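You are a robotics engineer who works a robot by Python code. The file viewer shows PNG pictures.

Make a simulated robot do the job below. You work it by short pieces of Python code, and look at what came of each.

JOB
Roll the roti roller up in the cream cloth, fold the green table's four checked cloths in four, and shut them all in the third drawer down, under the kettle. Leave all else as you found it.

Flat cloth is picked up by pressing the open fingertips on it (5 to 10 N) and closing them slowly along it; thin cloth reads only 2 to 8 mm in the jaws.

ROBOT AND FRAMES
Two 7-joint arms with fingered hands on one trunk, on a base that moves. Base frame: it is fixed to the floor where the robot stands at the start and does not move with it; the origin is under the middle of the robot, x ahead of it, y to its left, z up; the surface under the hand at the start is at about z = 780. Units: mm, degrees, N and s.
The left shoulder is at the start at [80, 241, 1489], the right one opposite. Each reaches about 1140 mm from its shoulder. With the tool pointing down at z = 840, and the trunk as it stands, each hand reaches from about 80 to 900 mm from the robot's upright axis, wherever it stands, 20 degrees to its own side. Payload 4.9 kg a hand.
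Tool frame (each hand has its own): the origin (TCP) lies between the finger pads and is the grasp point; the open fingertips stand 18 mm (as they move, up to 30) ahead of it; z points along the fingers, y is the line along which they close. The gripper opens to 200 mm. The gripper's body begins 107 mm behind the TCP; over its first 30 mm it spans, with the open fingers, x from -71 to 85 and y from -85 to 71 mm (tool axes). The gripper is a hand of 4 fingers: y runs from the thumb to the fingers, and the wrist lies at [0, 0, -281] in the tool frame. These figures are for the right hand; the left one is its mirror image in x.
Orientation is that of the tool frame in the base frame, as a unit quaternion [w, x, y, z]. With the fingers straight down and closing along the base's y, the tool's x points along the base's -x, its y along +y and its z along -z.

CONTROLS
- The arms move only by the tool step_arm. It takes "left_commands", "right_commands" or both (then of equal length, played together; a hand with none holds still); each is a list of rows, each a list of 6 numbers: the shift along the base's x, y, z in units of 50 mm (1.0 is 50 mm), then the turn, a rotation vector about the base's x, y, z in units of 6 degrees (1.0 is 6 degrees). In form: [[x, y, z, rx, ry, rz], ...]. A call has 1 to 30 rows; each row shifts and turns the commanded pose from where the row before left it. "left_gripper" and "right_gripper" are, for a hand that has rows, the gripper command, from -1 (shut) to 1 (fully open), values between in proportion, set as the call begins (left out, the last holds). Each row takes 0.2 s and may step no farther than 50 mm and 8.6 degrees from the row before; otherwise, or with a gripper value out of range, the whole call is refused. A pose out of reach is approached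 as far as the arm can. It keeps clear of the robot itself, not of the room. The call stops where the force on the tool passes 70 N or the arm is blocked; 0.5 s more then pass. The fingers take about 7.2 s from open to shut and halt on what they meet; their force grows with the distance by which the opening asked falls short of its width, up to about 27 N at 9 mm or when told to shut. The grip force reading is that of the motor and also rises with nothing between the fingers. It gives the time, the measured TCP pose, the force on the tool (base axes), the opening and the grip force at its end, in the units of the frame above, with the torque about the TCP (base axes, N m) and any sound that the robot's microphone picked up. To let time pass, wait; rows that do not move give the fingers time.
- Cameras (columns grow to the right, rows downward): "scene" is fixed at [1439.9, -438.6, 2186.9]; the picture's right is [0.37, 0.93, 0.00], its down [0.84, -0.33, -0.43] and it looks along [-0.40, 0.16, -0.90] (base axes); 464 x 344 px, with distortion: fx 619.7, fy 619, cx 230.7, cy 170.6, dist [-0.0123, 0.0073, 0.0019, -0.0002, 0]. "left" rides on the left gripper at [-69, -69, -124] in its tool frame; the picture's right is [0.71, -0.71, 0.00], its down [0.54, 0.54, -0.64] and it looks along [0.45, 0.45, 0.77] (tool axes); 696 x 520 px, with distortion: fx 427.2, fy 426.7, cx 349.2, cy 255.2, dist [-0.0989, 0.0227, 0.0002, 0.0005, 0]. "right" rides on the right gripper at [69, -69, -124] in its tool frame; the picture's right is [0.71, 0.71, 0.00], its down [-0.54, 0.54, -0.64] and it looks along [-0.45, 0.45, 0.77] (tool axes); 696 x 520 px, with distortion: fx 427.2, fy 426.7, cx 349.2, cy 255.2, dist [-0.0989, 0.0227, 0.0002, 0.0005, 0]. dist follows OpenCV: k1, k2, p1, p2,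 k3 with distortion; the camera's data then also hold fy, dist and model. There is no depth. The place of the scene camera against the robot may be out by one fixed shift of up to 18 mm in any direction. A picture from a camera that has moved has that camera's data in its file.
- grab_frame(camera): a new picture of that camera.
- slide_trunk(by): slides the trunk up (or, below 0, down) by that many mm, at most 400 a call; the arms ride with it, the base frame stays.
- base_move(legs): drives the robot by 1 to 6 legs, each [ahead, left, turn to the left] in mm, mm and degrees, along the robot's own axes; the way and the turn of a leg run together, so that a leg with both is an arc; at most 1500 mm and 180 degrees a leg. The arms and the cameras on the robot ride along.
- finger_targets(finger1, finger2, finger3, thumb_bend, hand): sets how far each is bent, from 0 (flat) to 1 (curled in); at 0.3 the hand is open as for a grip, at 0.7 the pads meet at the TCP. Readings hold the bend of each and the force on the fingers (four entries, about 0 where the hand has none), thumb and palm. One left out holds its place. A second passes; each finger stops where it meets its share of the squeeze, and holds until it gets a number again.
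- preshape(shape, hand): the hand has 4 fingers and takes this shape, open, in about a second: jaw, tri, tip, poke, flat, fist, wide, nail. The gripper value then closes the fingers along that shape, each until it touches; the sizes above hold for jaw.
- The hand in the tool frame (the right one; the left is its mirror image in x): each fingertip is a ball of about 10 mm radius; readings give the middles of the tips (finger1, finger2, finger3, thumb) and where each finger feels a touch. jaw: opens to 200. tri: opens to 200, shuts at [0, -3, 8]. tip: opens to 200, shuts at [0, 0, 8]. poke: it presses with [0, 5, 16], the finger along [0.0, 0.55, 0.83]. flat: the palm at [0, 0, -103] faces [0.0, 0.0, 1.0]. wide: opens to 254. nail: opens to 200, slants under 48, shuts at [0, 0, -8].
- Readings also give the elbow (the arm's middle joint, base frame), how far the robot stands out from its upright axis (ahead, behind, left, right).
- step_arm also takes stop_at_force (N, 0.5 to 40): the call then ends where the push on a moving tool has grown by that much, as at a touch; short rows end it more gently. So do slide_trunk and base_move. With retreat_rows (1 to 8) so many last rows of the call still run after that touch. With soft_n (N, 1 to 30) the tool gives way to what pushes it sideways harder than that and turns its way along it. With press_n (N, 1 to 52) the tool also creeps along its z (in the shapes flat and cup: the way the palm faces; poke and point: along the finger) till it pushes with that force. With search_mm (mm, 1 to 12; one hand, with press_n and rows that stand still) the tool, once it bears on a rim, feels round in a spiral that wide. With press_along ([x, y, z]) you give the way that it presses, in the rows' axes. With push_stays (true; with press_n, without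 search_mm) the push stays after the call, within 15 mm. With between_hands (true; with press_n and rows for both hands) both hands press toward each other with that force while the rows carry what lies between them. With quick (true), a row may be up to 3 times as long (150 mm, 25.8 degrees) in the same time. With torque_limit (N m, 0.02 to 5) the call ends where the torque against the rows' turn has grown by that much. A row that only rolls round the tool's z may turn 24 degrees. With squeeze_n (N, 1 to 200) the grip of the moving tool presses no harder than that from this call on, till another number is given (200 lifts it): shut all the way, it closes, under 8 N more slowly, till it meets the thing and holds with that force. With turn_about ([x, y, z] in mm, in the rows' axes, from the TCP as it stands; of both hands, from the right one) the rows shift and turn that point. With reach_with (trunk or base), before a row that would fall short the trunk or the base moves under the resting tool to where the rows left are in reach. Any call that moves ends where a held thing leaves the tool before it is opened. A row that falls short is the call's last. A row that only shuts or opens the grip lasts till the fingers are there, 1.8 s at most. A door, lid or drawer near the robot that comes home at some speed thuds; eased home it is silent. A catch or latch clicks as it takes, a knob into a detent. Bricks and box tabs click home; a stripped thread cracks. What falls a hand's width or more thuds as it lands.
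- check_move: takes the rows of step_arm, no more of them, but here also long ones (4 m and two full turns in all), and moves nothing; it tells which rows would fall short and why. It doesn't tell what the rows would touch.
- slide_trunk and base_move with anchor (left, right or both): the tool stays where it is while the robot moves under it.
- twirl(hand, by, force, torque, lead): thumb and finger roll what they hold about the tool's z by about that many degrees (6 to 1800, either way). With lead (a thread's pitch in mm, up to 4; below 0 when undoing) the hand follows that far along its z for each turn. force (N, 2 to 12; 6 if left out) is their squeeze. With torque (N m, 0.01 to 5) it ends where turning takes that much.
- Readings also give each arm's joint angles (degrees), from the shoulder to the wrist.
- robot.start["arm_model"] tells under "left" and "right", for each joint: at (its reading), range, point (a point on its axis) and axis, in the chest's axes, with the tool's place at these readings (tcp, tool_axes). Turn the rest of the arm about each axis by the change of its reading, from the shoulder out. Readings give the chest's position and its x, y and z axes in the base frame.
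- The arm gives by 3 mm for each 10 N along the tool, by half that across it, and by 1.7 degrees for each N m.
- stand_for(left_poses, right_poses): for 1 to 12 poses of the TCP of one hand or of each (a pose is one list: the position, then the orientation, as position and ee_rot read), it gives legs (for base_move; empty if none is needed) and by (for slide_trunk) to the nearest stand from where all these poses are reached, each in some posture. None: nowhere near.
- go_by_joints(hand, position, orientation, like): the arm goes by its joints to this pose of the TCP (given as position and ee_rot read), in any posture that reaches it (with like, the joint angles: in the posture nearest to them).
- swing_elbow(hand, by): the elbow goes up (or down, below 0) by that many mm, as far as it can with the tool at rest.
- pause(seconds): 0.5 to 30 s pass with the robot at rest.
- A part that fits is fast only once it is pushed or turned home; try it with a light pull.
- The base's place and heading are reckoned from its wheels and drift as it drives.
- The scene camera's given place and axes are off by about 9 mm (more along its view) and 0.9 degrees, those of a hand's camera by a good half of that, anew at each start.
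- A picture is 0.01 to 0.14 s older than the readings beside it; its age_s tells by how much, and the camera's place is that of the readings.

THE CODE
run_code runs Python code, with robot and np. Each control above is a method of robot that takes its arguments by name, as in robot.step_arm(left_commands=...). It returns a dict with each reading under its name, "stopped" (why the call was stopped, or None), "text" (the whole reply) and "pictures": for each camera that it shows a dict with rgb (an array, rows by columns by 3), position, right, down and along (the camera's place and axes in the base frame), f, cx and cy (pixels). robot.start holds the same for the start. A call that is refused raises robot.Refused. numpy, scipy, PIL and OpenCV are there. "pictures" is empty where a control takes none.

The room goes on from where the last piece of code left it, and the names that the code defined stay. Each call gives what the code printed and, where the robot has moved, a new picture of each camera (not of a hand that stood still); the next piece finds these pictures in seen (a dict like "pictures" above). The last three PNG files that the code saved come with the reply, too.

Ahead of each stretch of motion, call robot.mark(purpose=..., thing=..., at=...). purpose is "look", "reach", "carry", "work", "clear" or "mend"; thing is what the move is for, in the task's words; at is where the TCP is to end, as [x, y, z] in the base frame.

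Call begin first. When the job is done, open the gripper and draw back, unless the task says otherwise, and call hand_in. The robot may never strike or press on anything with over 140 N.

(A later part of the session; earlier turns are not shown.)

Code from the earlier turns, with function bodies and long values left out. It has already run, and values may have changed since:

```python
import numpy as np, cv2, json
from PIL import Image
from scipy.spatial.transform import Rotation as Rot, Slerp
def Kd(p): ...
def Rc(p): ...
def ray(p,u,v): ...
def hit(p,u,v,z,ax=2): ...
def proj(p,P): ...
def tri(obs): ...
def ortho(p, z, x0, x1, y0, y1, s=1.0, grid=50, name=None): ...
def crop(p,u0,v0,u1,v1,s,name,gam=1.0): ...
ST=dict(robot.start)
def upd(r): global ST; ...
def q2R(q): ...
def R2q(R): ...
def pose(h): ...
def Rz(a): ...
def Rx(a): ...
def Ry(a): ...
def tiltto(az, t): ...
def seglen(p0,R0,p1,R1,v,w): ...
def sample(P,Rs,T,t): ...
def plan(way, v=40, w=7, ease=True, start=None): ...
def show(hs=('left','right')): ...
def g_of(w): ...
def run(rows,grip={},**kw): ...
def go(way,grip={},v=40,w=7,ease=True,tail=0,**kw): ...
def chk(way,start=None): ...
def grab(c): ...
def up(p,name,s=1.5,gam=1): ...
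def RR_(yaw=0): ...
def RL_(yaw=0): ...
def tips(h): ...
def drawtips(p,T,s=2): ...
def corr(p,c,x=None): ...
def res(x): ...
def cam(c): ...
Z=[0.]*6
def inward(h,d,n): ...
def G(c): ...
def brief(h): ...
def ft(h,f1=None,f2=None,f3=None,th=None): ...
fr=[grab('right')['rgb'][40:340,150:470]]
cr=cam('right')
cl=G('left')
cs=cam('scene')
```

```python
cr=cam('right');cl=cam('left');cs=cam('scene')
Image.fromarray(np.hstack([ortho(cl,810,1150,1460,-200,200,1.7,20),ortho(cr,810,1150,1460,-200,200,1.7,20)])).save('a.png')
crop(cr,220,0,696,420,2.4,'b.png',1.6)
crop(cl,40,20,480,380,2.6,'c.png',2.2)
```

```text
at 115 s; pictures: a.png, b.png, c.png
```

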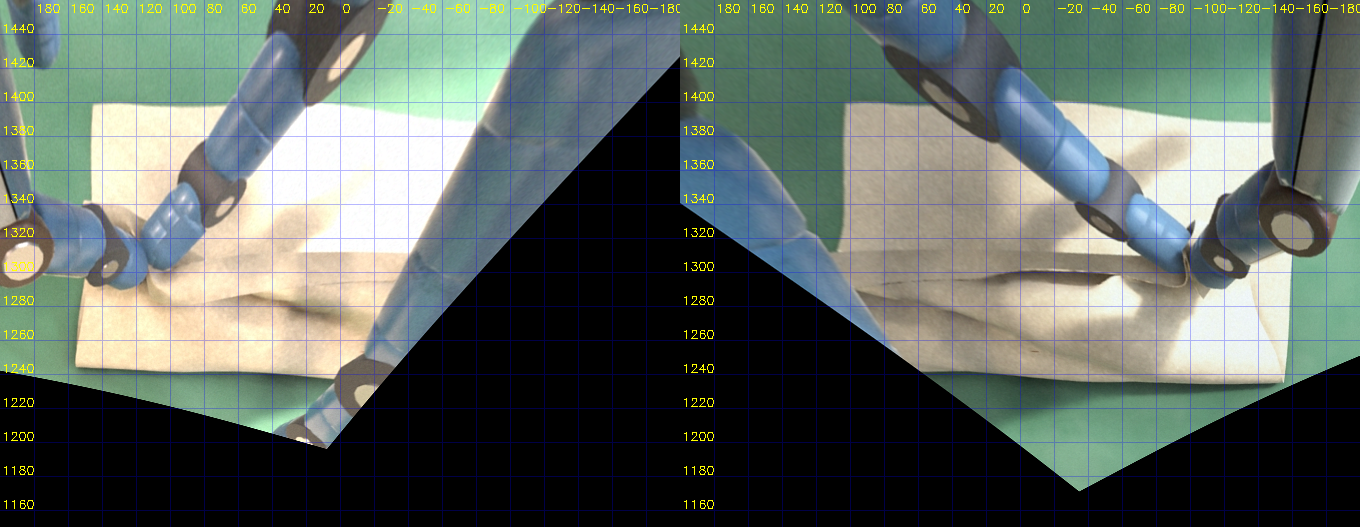

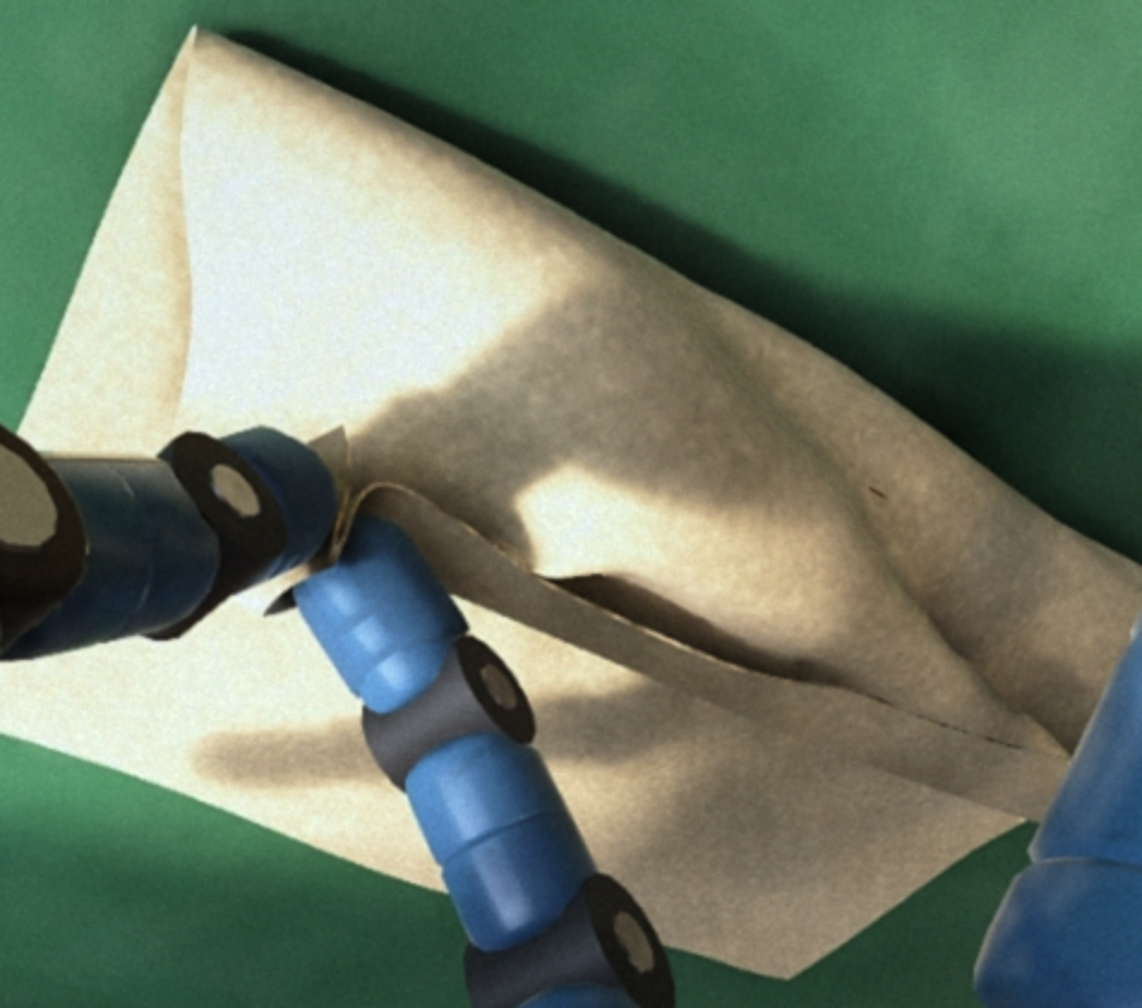

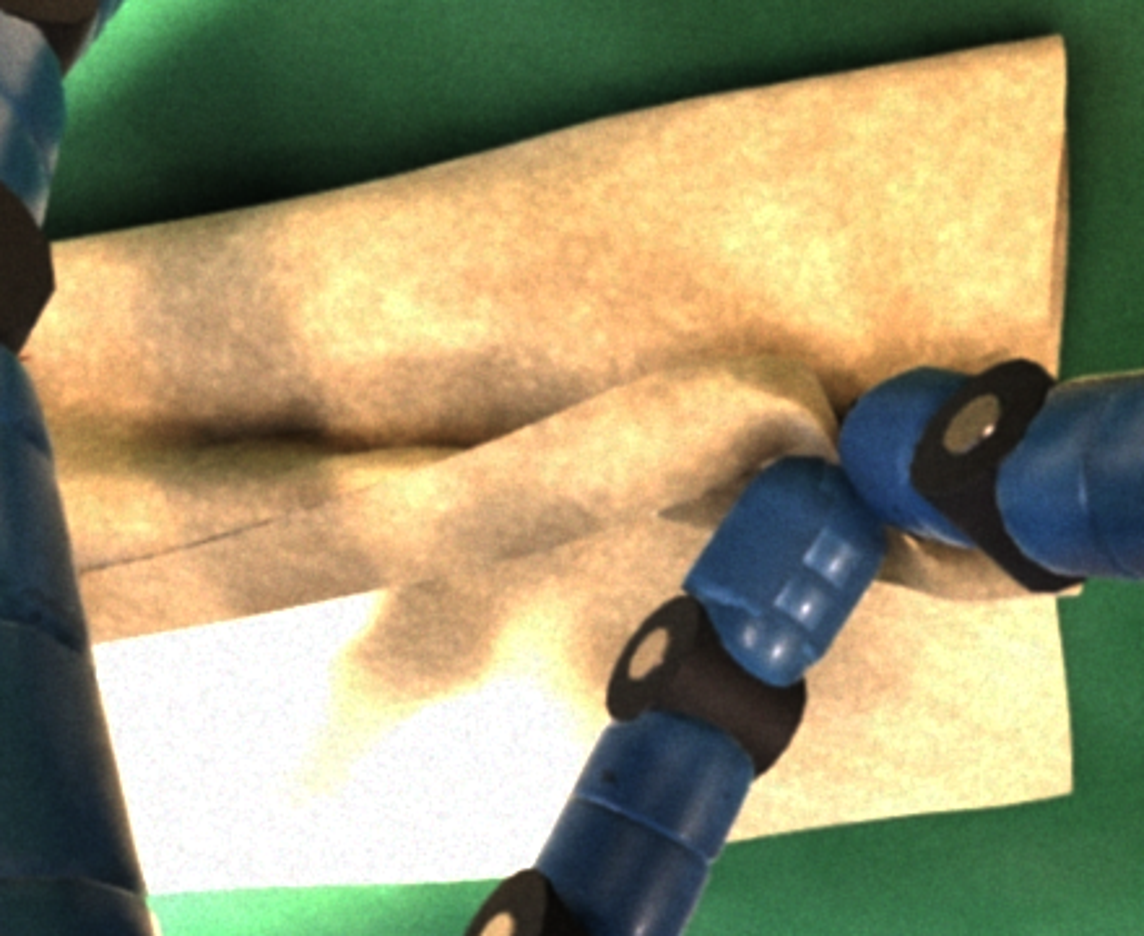

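```python
go({'left':[((1308,108,828),None),((1314,107,808),None)],'right':[((1303,-114,826),None),((1310,-114,805),None)]},v=10);brief('left');brief('right')
robot.mark(purpose='clear',thing='cream cloth',at=[1315,-114,860])
ft('right',0,.62,0,.62);ft('left',0,.62,0,.62)
go({'left':[((1322,112,850),None),((1300,250,900),RL_(20))],'right':[((1318,-114,850),None),((1250,-40,880),RR_(-3))]},v=20);brief('left');brief('right')
```

```text
left 116.2 [1313.5, 107.1, 807.7] F [-0.1, -1.3, 0.2] w 14.4 g 26.3 b [0.26, 0.76, 0.26, 0.64] tips [[-115.2, 6.6], [-5.9, 0.4], [114.8, 6.0], [-20.9, 5.0]] 
right 116.2 [1309.5, -113.6, 804.8] F [0.7, 0.0, 0.9] w 126.4 g 0.0 b [0.01, 0.7, 0.01, 0.69] tips [[140.3, -10.5], [13.0, 7.1], [-140.0, -10.6], [-8.6, 5.8]] 
right 117.5 [1309.4, -113.8, 805.0] F [0.7, -0.1, 1.0] w 129.2 g 0.0 b [0.01, 0.62, 0.01, 0.62] tips [[140.3, -10.5], [28.7, 7.8], [-140.0, -10.6], [-28.9, 7.7]] 
left 118.8 [1313.6, 107.1, 808.0] F [-0.1, -1.2, 0.4] w 128.9 g 0.0 b [0.05, 0.71, 0.0, 0.62] tips [[-139.8, -10.6], [13.3, 3.5], [140.3, -9.8], [-30.2, 7.5]] 
STOP stopped in row 1 (left hand): the held thing left the tool; the commanded pose is now the measured one
left 119.3 [1315.4, 108.3, 814.5] F [-0.5, -0.3, -0.6] w 128.9 g 0.0 b [0.05, 0.63, 0.0, 0.62] tips [[-139.8, -10.6], [28.0, 8.5], [140.3, -9.8], [-30.2, 7.5]] stopped in row 1 (left hand): the held thing left the tool; the commanded pose is now the measured one
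right 119.3 [1311.4, -114.0, 811.4] F [0.7, 0.8, -0.3] w 129.2 g 0.1 b [0.01, 0.62, 0.01, 0.62] tips [[140.3, -10.5], [28.7, 7.8], [-140.0, -10.6], [-29.8, 8.8]] stopped in row 1 (left hand): the held thing left the tool; the commanded pose is now the measured one
at 120 s; pictures: scene, right, left
```

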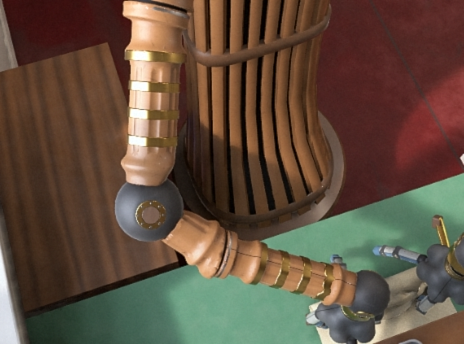

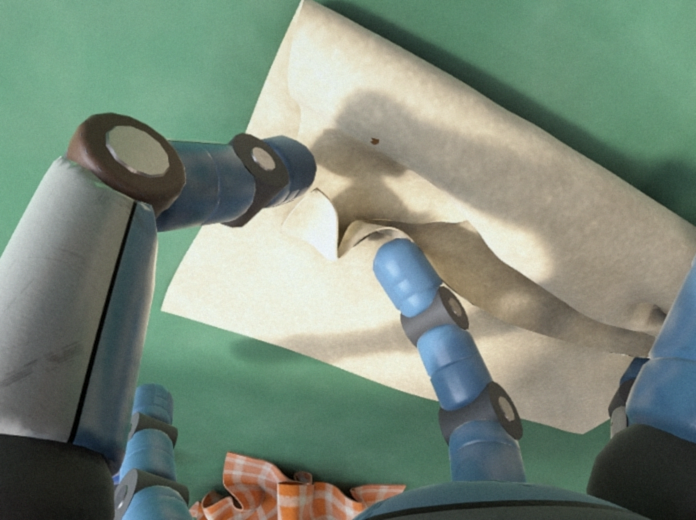

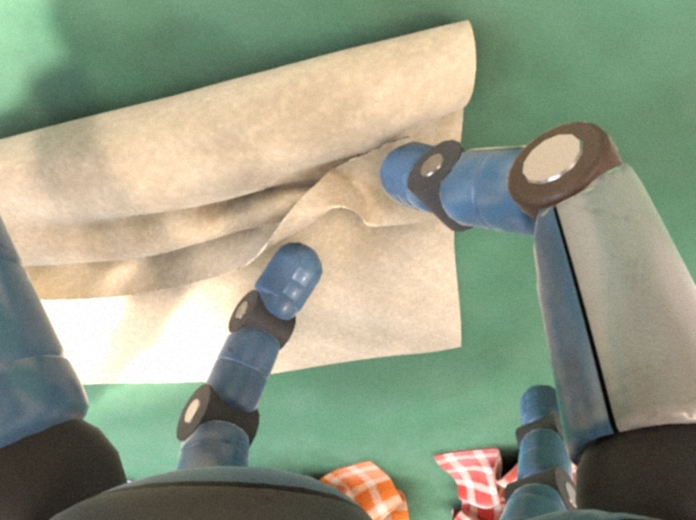

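```python
robot.mark(purpose='reach',thing='roti roller in the cream cloth',at=[1240,0,870])
go({'left':[((1320,115,855),None),((1325,290,875),RL_(40))],'right':[((1316,-114,855),None),((1240,-5,875),RR_(-2.6))]},v=22)
ft('right',0,.5,0,.5)
cr=G('right');cl=G('left')
Image.fromarray(np.hstack([ortho(cl,800,1180,1460,-200,200,1.7,20),ortho(cr,800,1180,1460,-200,200,1.7,20)])).save('a.png')
```

```text
right 125.0 [1239.7, -4.9, 876.1] F [1.0, -0.2, 0.1] w 138.2 g 0.0 b [0.01, 0.51, 0.01, 0.5] tips [[140.3, -10.5], [56.7, 8.2], [-140.0, -10.6], [-59.6, 7.8]]
at 125 s; pictures: scene, right, left, a.png
```

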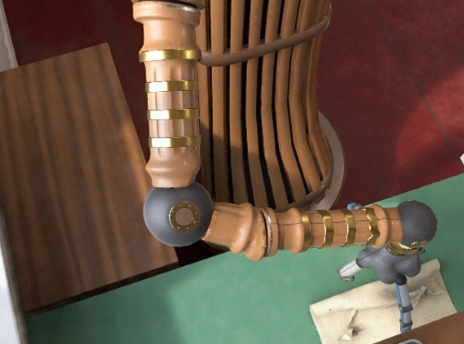

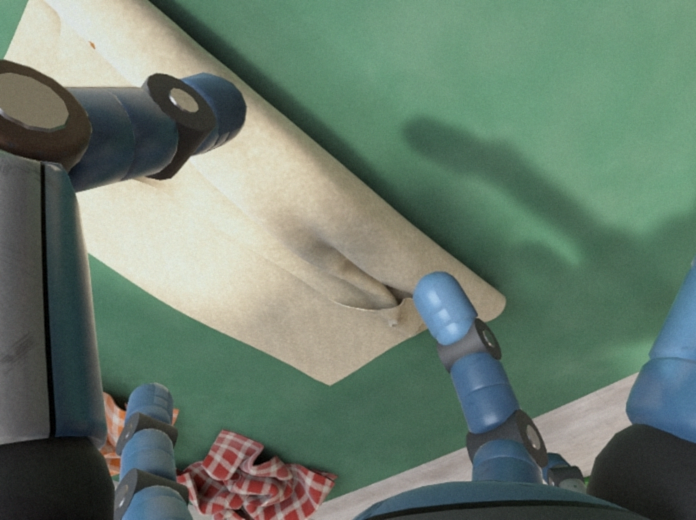

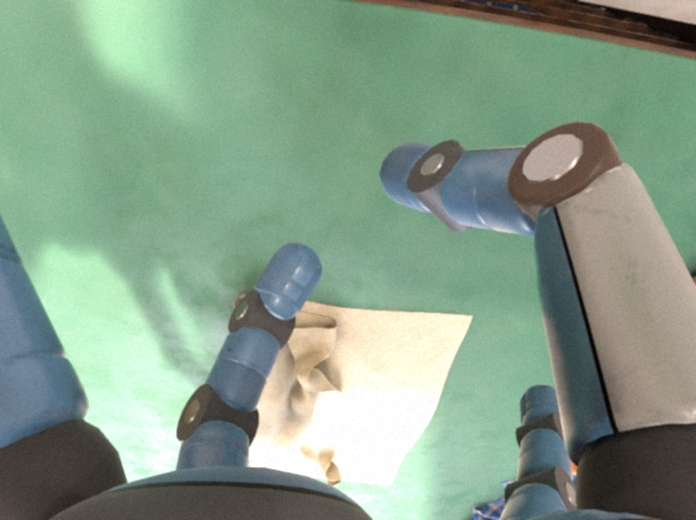

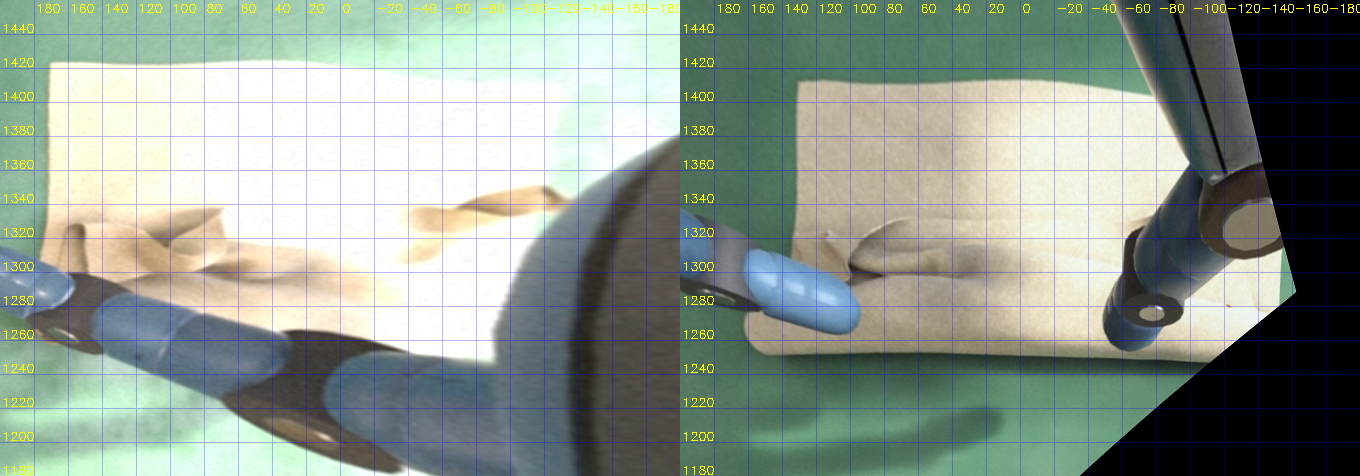

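```python
def stroke(xc,yc,R,p0=-40,p1=40,n=8,press=4.5,az=-2.6):
    d=np.array([np.cos(np.radians(az)),np.sin(np.radians(az)),0]);D=R+10;zc=780+R+0.5
    ph=np.radians(np.linspace(p0,p1,n+1))
    P=[np.array([xc,yc,0])+d*(D*(a-ph[0])+D*np.sin(a))+[0,0,zc+D*np.cos(a)+8] for a in ph]
    p,_=pose('right');zz=max(p[2],zc+D+8+6)
    way=[((p[0]-2,p[1],zz),None)] if p[2]<zz-1 else []
    go({'right':way+[((P[0][0]-1,P[0][1],min(zz,P[0][2]+14)),None),(P[0]+[0,0,2],None)]},v=14)
    run({'right':[Z]*2},press_n=press);z0=pose('right')[0][2];print('land dz',round(z0-P[0][2],1),ST['right_wrist_force'])
    rows=[[float(x) for x in (b-a)/50]+[0,0,0] for a,b in zip(P,P[1:])]
    run({'right':rows},press_n=press);print('end dz',round(pose('right')[0][2]-P[-1][2],1));brief('right')
    return np.array([xc,yc])+d[:2]*D*(ph[-1]-ph[0])
robot.mark(purpose='work',thing='roti roller in the cream cloth',at=[1331,-4,830])
cnew=stroke(1271.5,0,19);print(cnew)
cr=G('right');cl=G('left')
Image.fromarray(np.hstack([ortho(cl,800,1220,1480,-200,200,1.7,20),ortho(cr,800,1220,1480,-200,200,1.7,20)])).save('a.png')
```

```text
land dz -0.1 [0.8, -0.1, 1.6]
end dz 0.5
right 129.3 [1330.8, -2.7, 830.2] F [-0.1, 0.9, 1.2] w 138.6 g 0.1 b [0.01, 0.49, 0.01, 0.5] tips [[140.3, -10.5], [61.4, 9.1], [-140.0, -10.6], [-59.6, 7.8]] 
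[1311.9   -1.8]
at 130 s; pictures: scene, right, a.png
```

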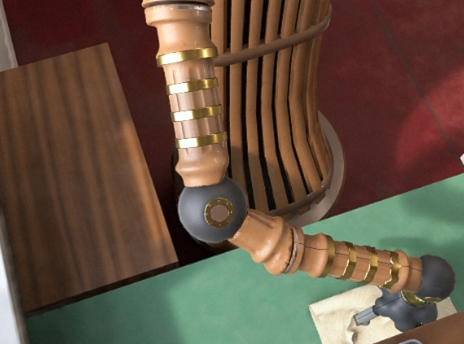

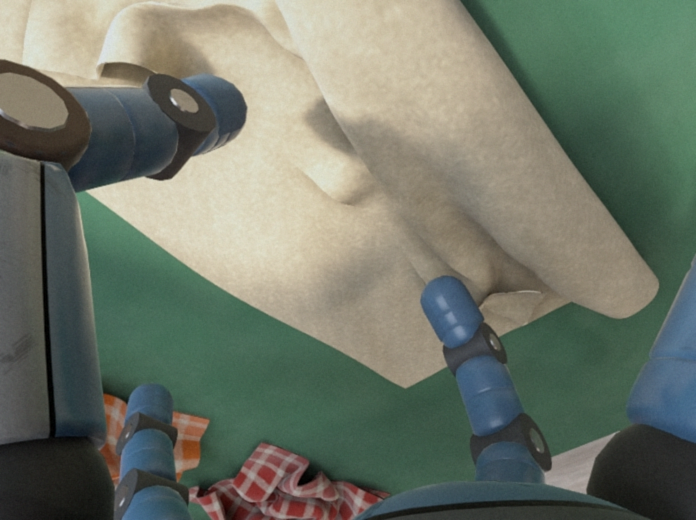

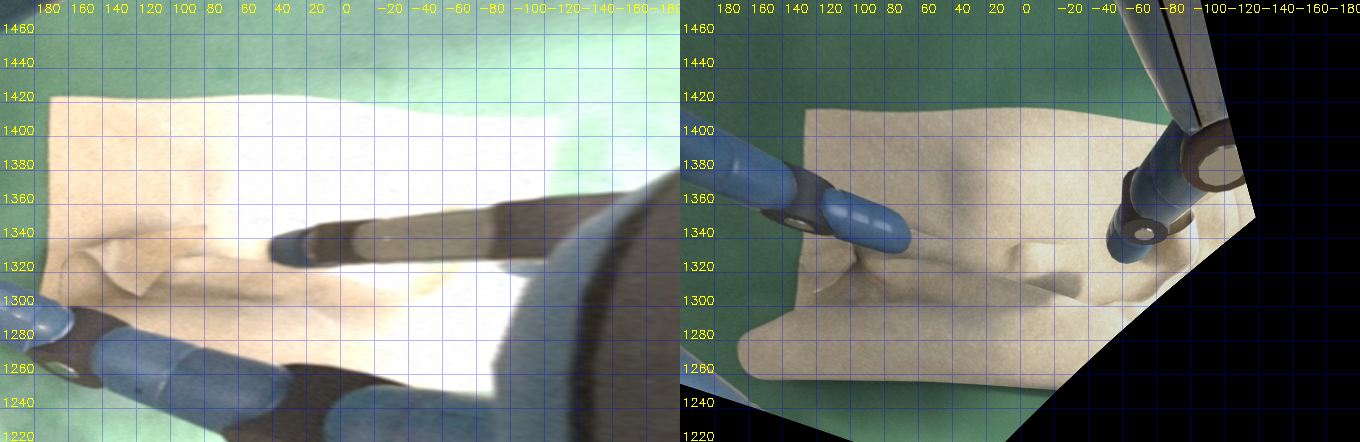

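```python
def backedge(c,ys=(20,60,100),z=800,x0=1200,x1=1470):
    o=ortho(c,z,x0,x1,min(ys)-5,max(ys)+5,2,0).astype(float);out=[]
    for y in ys:
        col=o[:,int((max(ys)+5-y)*2)-2:int((max(ys)+5-y)*2)+3].mean(1);m=(col[:,0]>col[:,1]*.93)&(col[:,0]>col[:,2])&(col.sum(1)>60)
        i=np.where(m)[0];out.append(float(x1-i.max()/2) if len(i) else None)
    return out
print(backedge(cr),cr['position'])
robot.mark(purpose='mend',thing='roti roller in the cream cloth',at=[1255,0,828])
go({'right':[((1325,-3,843),None),((1256,0,843),None),((1255,0,832),None)]},v=16)
run({'right':[Z]*5},press_n=6);brief('right');c=G('right');print(backedge(c),c['position']);fr=[c['rgb']]
for i in range(2):
    run({'right':[[.12,-.005,.03*(1-i*.6),0,0,0]]*3},press_n=6);brief('right');c=G('right');print(backedge(c));fr.append(c['rgb'])
Image.fromarray(cv2.resize(np.hstack(fr),None,fx=.7,fy=.7)).save('a.png')
```

```text
[1254.0, 1256.0, 1256.5] [1260.7  -65.5  954.1]
right 133.1 [1254.7, 0.1, 827.9] F [0.9, 0.6, 0.5] w 138.2 g 0.0 b [0.01, 0.5, 0.01, 0.5] tips [[140.3, -10.5], [59.4, 9.2], [-140.0, -10.6], [-58.7, 8.3]] 
[1252.0, 1254.0, 1254.5] [1185.2  -62.4  951.4]
right 134.1 [1272.9, -0.1, 826.7] F [0.3, 0.6, 0.7] w 138.6 g 0.1 b [0.01, 0.5, 0.01, 0.5] tips [[140.3, -10.5], [59.5, 7.5], [-140.0, -10.6], [-60.2, 9.9]] 
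[1260.5, 1263.0, 1264.5]
right 135.3 [1290.8, -0.6, 824.8] F [0.3, 1.1, 1.3] w 139.0 g 0.1 b [0.01, 0.5, 0.01, 0.5] tips [[140.3, -10.5], [60.1, 9.0], [-140.0, -10.6], [-60.2, 9.9]] 
[1269.0, 1270.5, 1271.0]
at 135 s; pictures: scene, right, a.png
```

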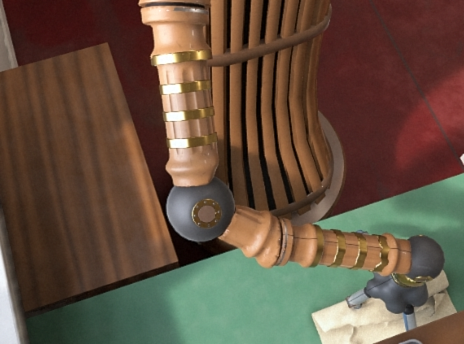

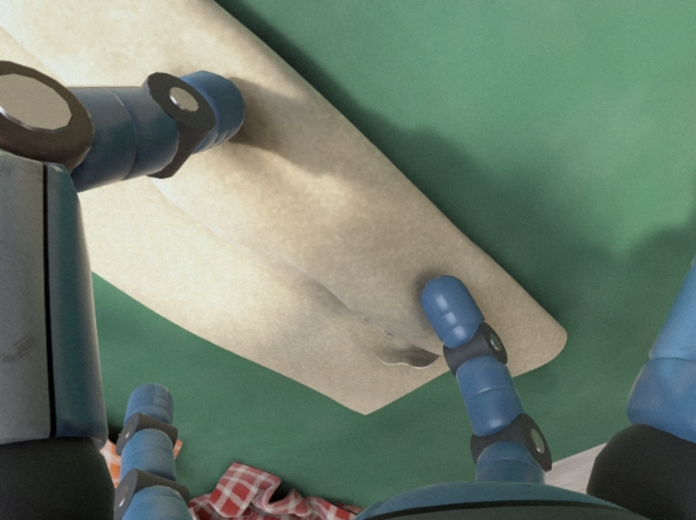

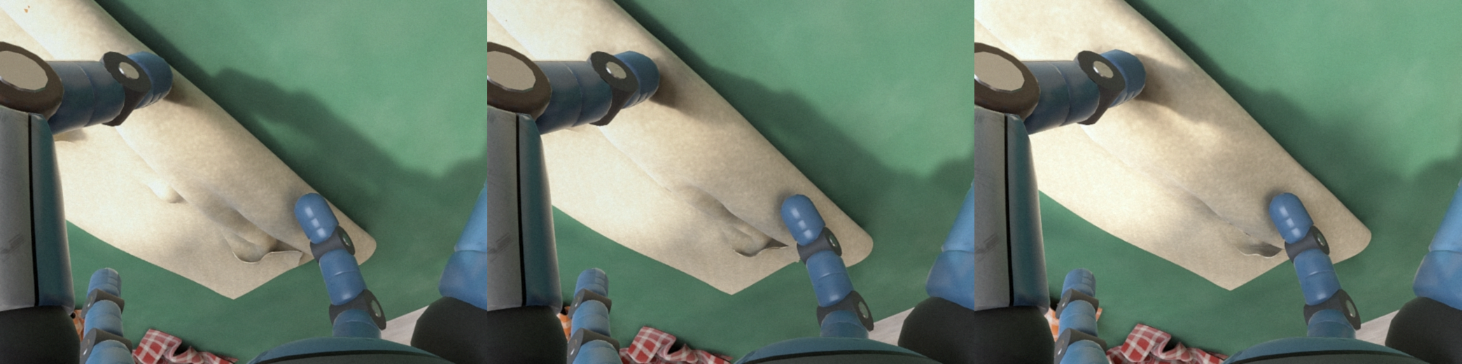

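```python
cr=cam('right');cl=G('left');cs=cam('scene')
def enh(o,g=2.0): return (255*(o/255.)**g).astype('u1')
Image.fromarray(np.hstack([enh(ortho(cl,800,1220,1480,-200,200,1.7,20),3),enh(ortho(cr,800,1220,1480,-200,200,1.7,20),1.5)])).save('a.png')
crop(cl,200,260,500,500,4,'b.png',3)
crop(cs,290,240,464,344,7,'c.png',2)
```

```text
at 135 s; pictures: a.png, b.png, c.png
```

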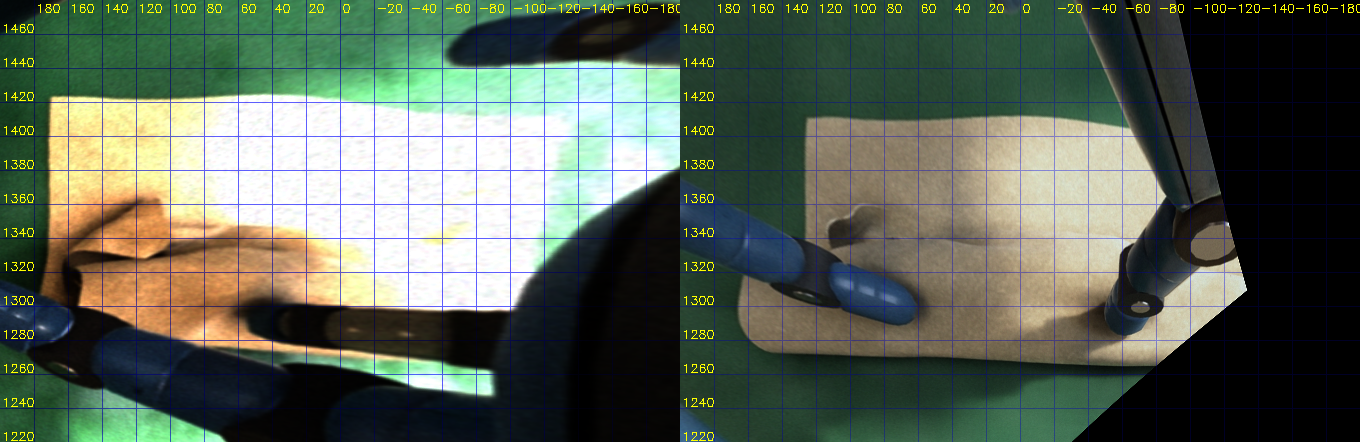

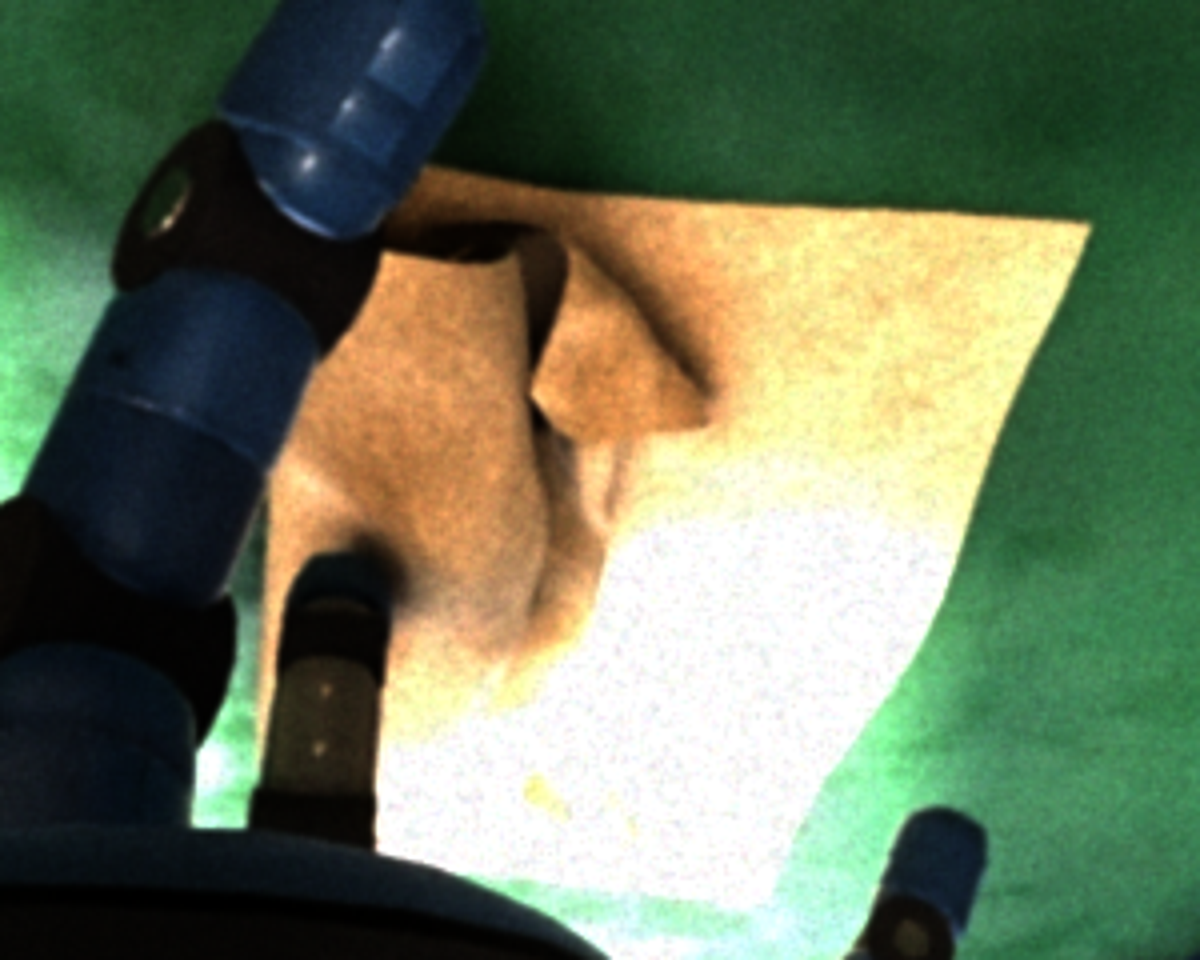

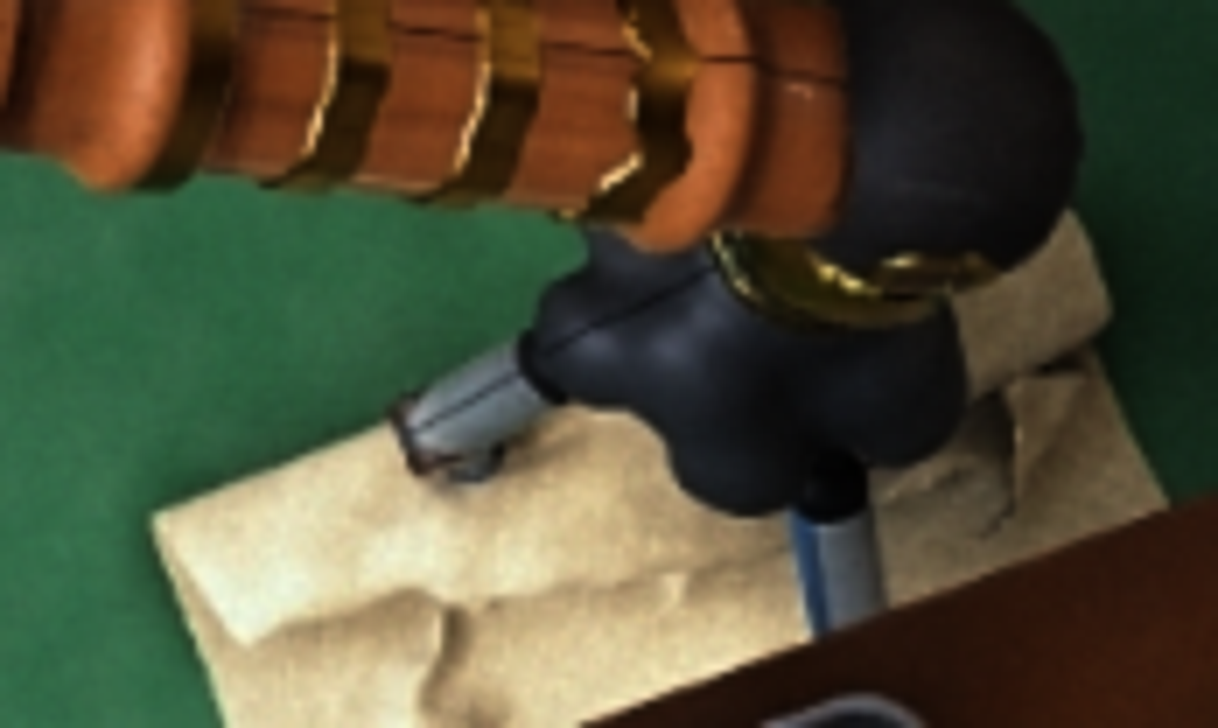

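```python
robot.mark(purpose='look',thing='roti roller in the cream cloth',at=[1335,265,866])
RLo=tiltto(-92,45)*RL_(47)
go({'left':[((1335,265,866),RLo)]},v=20,w=8);show(['left'])
cl=G('left');up(cl,'a.png',2,1.5)
```

```text
left p [1334.7  264.9  866.3] z [-0.02, -0.71, -0.71] y [-0.73, -0.48, 0.49] F [-2.4, 0.6, -1.8] w 128.9 g 0.1 ff [0.0, 0.0, 0.0, 0.0, 0.1, 0.0] el [951.0, 519.0, 1216.0] J [60.6, 52.9, -95.2, 67.0, 104.0, -68.9, -140.0]
t 137.2 base [661.2, -9.7, -0.1] chest [667.5, -8.1, 1488.6] stopped None
at 137 s; pictures: scene, left, a.png
```

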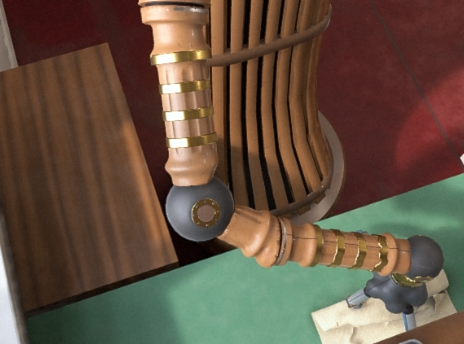

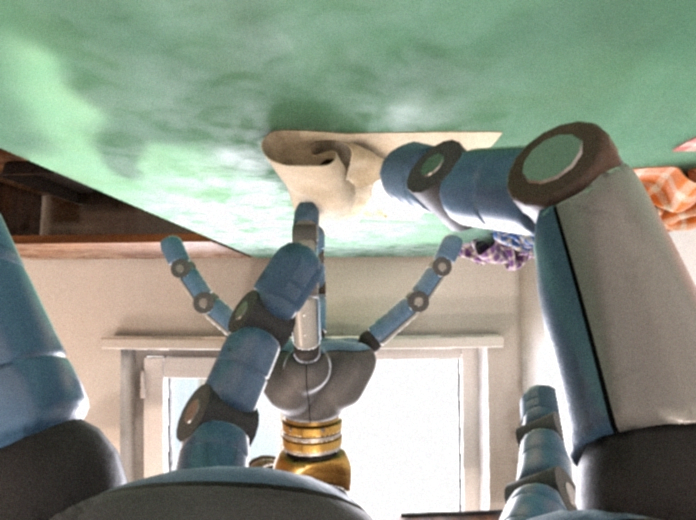

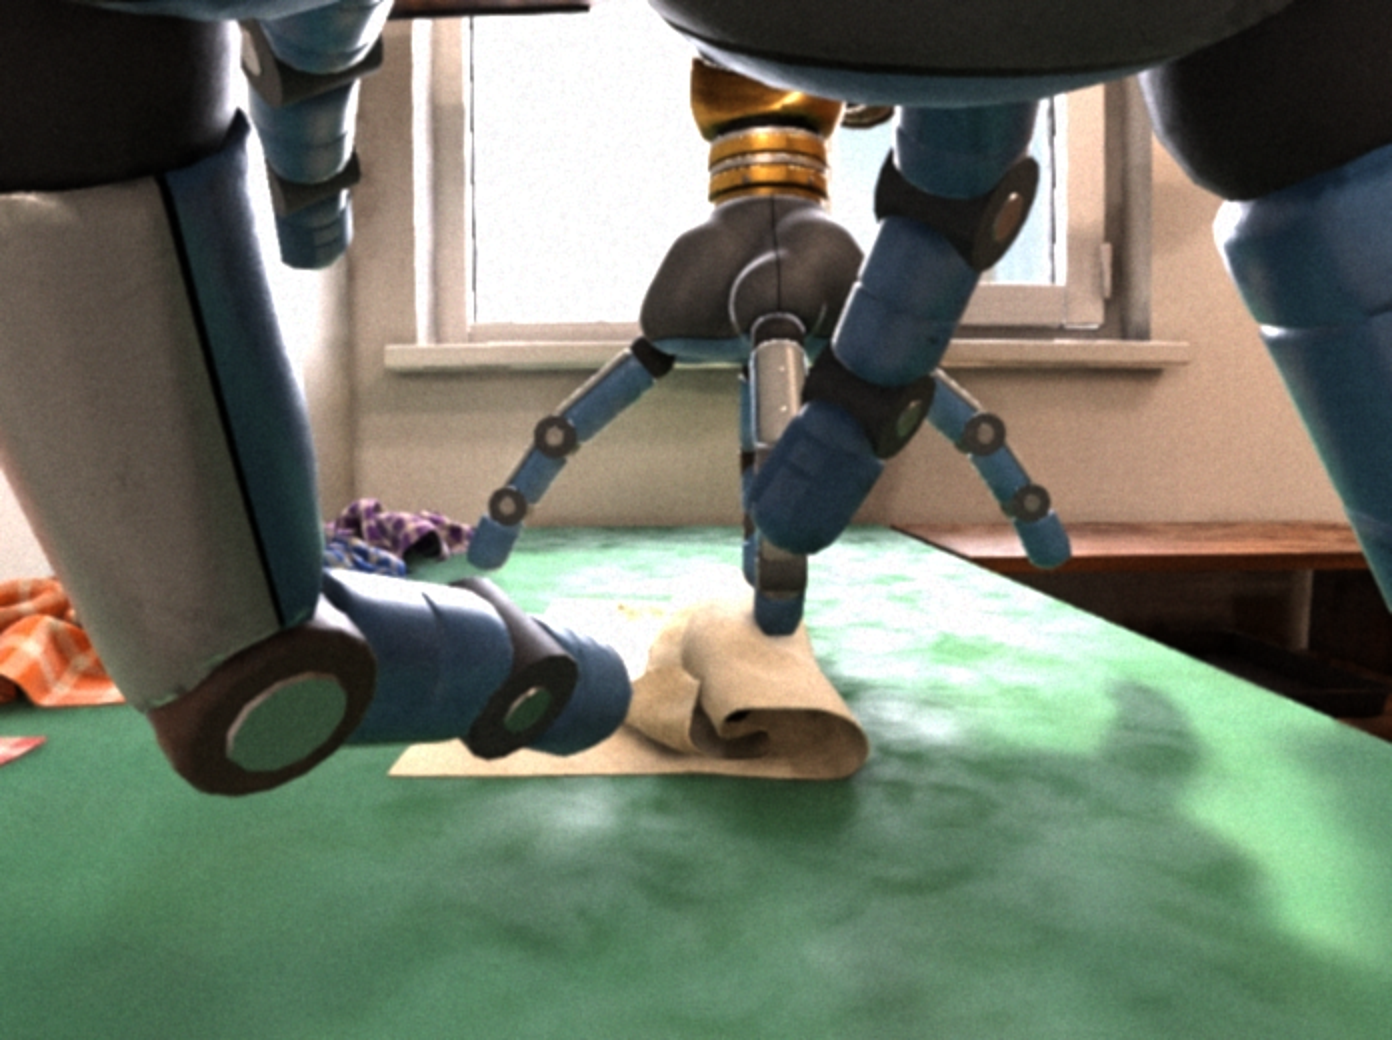

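```python
def side(name=None,y=150,x0=1220,x1=1500,s=3.5,c=None):
    c=c or G('left')
    xs=np.arange(x1,x0,-1/s);zs=np.arange(870,770,-1/s);X,Zz=np.meshgrid(xs,zs)
    uv=proj(c,np.stack([X,np.full_like(X,y),Zz],-1).reshape(-1,3)).reshape(X.shape+(2,)).astype('f4')
    o=cv2.remap(np.ascontiguousarray(c['rgb']),uv[...,0],uv[...,1],cv2.INTER_CUBIC)
    for x in range(x0,x1,20): cv2.line(o,(int((x1-x)*s),o.shape[0]-22),(int((x1-x)*s),o.shape[0]-12),(255,0,0),1);cv2.putText(o,str(x),(int((x1-x)*s)-16,o.shape[0]-2),0,.4,(255,0,0),1)
    if name: Image.fromarray(o).save(name)
    return o
fr=[side()]
robot.mark(purpose='mend',thing='cream cloth',at=[1305,-2,813])
go({'right':[((1287,-1,850),None),((1350,-4,850),None),((1351,-4,814),None)]},v=16);brief('right');fr.append(side())
go({'right':[((1325,-3,813),None)]},v=7);brief('right');fr.append(side());print(backedge(G('right')))
Image.fromarray(np.vstack(fr)).save('a.png')
```

```text
STOP stopped in row 3 (right hand): the held thing left the tool; the commanded pose is now the measured one
right 138.2 [1298.1, -1.2, 849.8] F [-0.1, 0.7, 0.4] w 138.6 g 0.0 b [0.01, 0.5, 0.01, 0.51] tips [[140.3, -10.5], [60.4, 8.1], [-140.0, -10.6], [-60.2, 9.9]] stopped in row 3 (right hand): the held thing left the tool; the commanded pose is now the measured one
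right 140.8 [1325.2, -3.5, 813.6] F [1.0, -0.4, 1.1] w 138.2 g 0.0 b [0.01, 0.5, 0.01, 0.5] tips [[140.3, -10.5], [59.7, 8.7], [-140.0, -10.6], [-60.1, 9.1]] 
[1270.0, 1272.5, 1273.0]
at 141 s; pictures: scene, right, a.png
```

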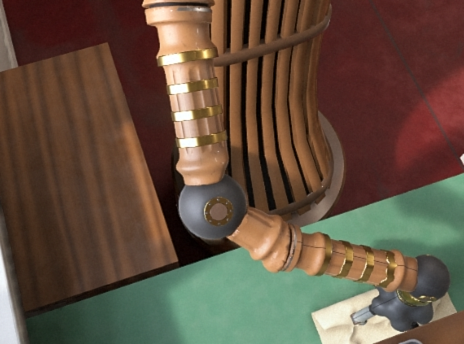

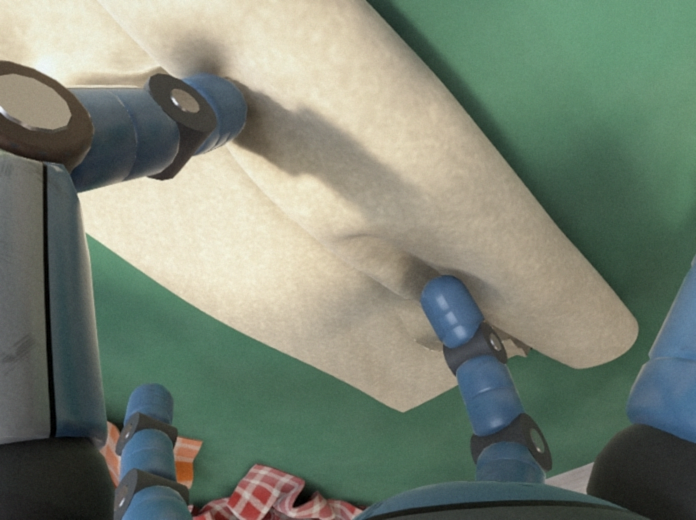

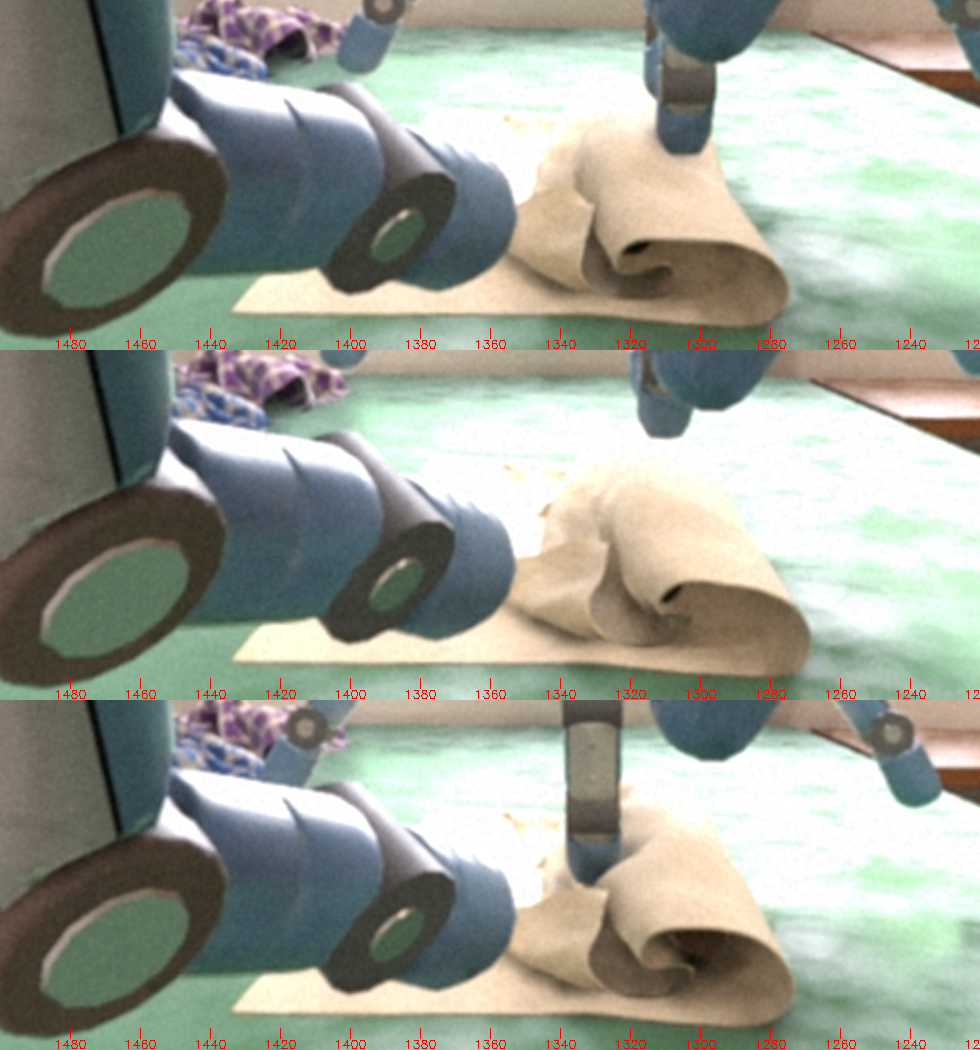

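```python
import re
class Stop(Exception): pass
def go(way,grip={},v=40,w=7,ease=True,tail=0,free=False,ok=False,**kw):
    rows=plan(way,v,w,ease)
    for h in rows: rows[h]+=[[0.]*6]*tail
    tg={}
    for h in rows:
        p,R=pose(h);L=[]
        for r in rows[h]: p=p+50*np.array(r[:3]);R=Rot.from_rotvec(np.radians(6*np.array(r[3:])))*R;L.append((p,R))
        tg[h]=L
    n=len(L);i=0
    while i<n:
        m=int(np.ceil((n-i)/np.ceil((n-i)/30)));a={h+'_commands':r[i:i+m] for h,r in rows.items()}
        for h,g in grip.items(): a[h+'_gripper']=g_of(g)
        grip={}
        r=upd(robot.step_arm(**a,**kw));s=r['stopped']
        if not s: i+=m;continue
        if free and 'held thing left' in s:
            k=min(i+int(re.search(r'row (\d+)',s).group(1))-1,n-1)
            rest={h:tg[h][k:] for h in tg}
            return go(rest,{},v,w,ease,0,free,ok,**kw)
        print('STOP',s)
        if ok: return r
        raise Stop(s)
    return r
robot.mark(purpose='work',thing='roti roller in the cream cloth',at=[1281,-1,829])
go({'right':[((1326,-3,846),None),((1281,-1,846),None),((1281,-1,836),None)]},v=16,free=True);fr=[side()]
go({'right':[((1281,-1,822),None)]},v=2.5,ease=False,stop_at_force=5,ok=True);brief('right');fr.append(side());print(backedge(G('right')))
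Image.fromarray(np.vstack(fr)).save('a.png')
```

```text
STOP stopped in row 3 (right hand): the force on the tool changed by as much as was asked; the commanded pose now lies on the row's line, as far along as the tool got
right 144.3 [1280.8, -0.5, 834.6] F [0.3, 0.5, 0.7] w 138.6 g 0.3 b [0.01, 0.5, 0.01, 0.5] tips [[140.3, -10.5], [60.2, 8.7], [-140.0, -10.6], [-60.1, 9.1]] stopped in row 3 (right hand): the force on the tool changed by as much as was asked; the commanded pose now lies on the row's line, as far along as the tool got
[1263.0, 1265.0, 1266.5]
at 145 s; pictures: scene, right, a.png
```

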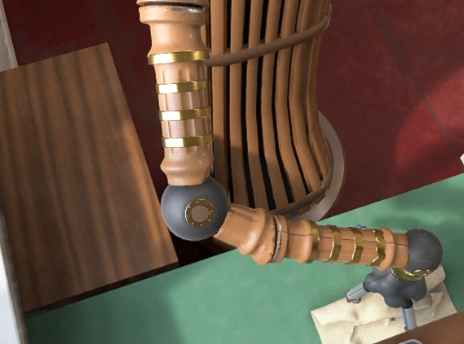

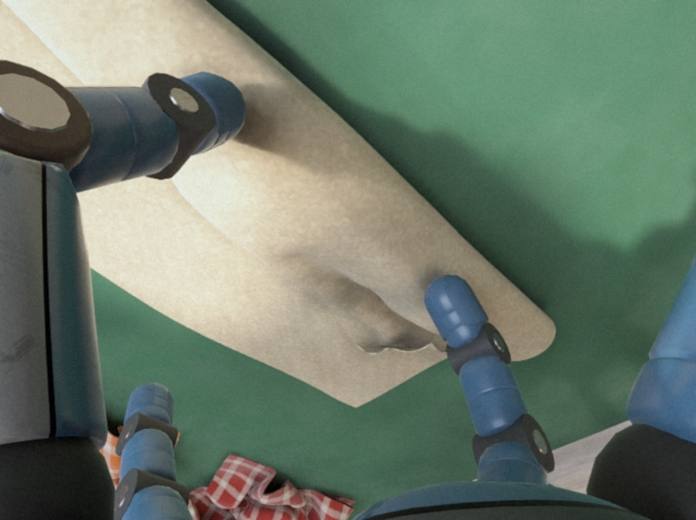

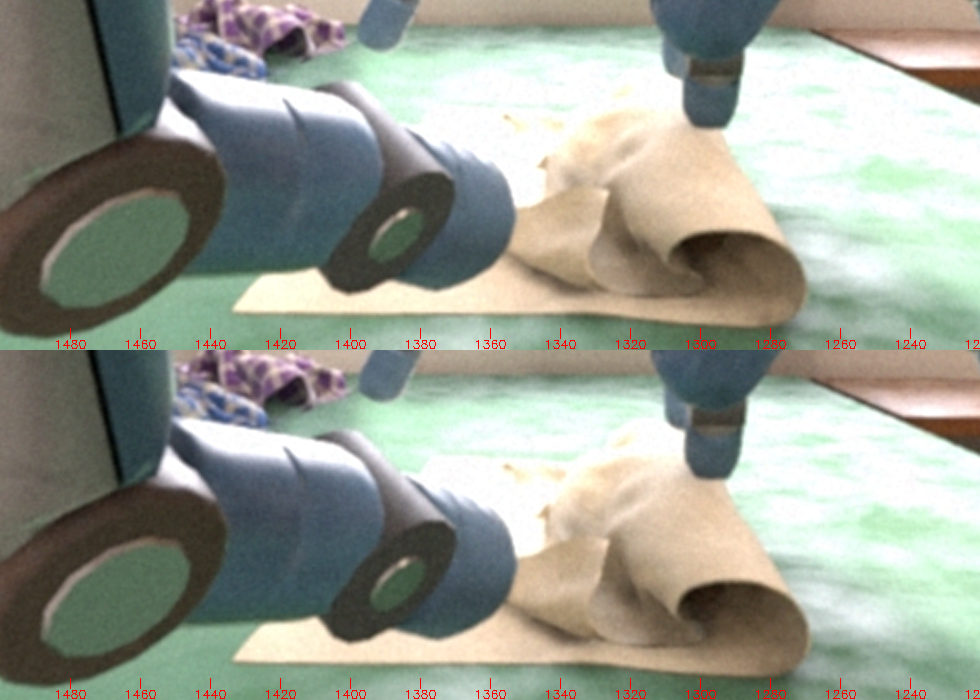

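```python
def arc(p0,p1,n,D=29,az=-2.6,dz=0):
    d=np.array([np.cos(np.radians(az)),np.sin(np.radians(az)),0]);ph=np.radians(np.linspace(p0,p1,n+1))
    P=[d*(D*a+D*np.sin(a))+[0,0,D*np.cos(a)+dz*i/n] for i,a in enumerate(ph)]
    return [[float(x) for x in (b-a)/50]+[0,0,0] for a,b in zip(P,P[1:])]
run({'right':[[0,0,-.03,0,0,0],Z]},press_n=6);brief('right')
fr=[]
run({'right':arc(-4,20,4)},press_n=6);brief('right');fr.append(side());print(backedge(G('right')))
run({'right':arc(20,42,4)},press_n=6);brief('right');fr.append(side());print(backedge(G('right')))
Image.fromarray(np.vstack(fr)).save('a.png')
```

```text
right 145.7 [1280.9, -0.4, 834.9] F [-0.4, -0.1, 11.2] w 138.6 g 5.0 b [0.01, 0.5, 0.01, 0.5] tips [[140.3, -10.5], [59.4, 9.0], [-140.0, -10.6], [-59.9, 9.4]] 
right 147.0 [1305.2, -3.1, 834.0] F [1.1, 1.2, 1.9] w 138.2 g 0.3 b [0.01, 0.5, 0.01, 0.49] tips [[140.3, -10.5], [61.0, 5.7], [-140.0, -10.6], [-60.9, 7.0]] 
[1276.0, 1277.5, 1278.5]
right 148.6 [1326.7, -3.5, 834.3] F [3.1, -1.7, 10.1] w 138.2 g 5.1 b [0.01, 0.48, 0.01, 0.52] tips [[140.3, -10.5], [64.2, 8.9], [-140.0, -10.6], [-58.4, 10.2]] 
[1285.5, 1287.0, 1288.0]
at 150 s; pictures: scene, right, a.png
```

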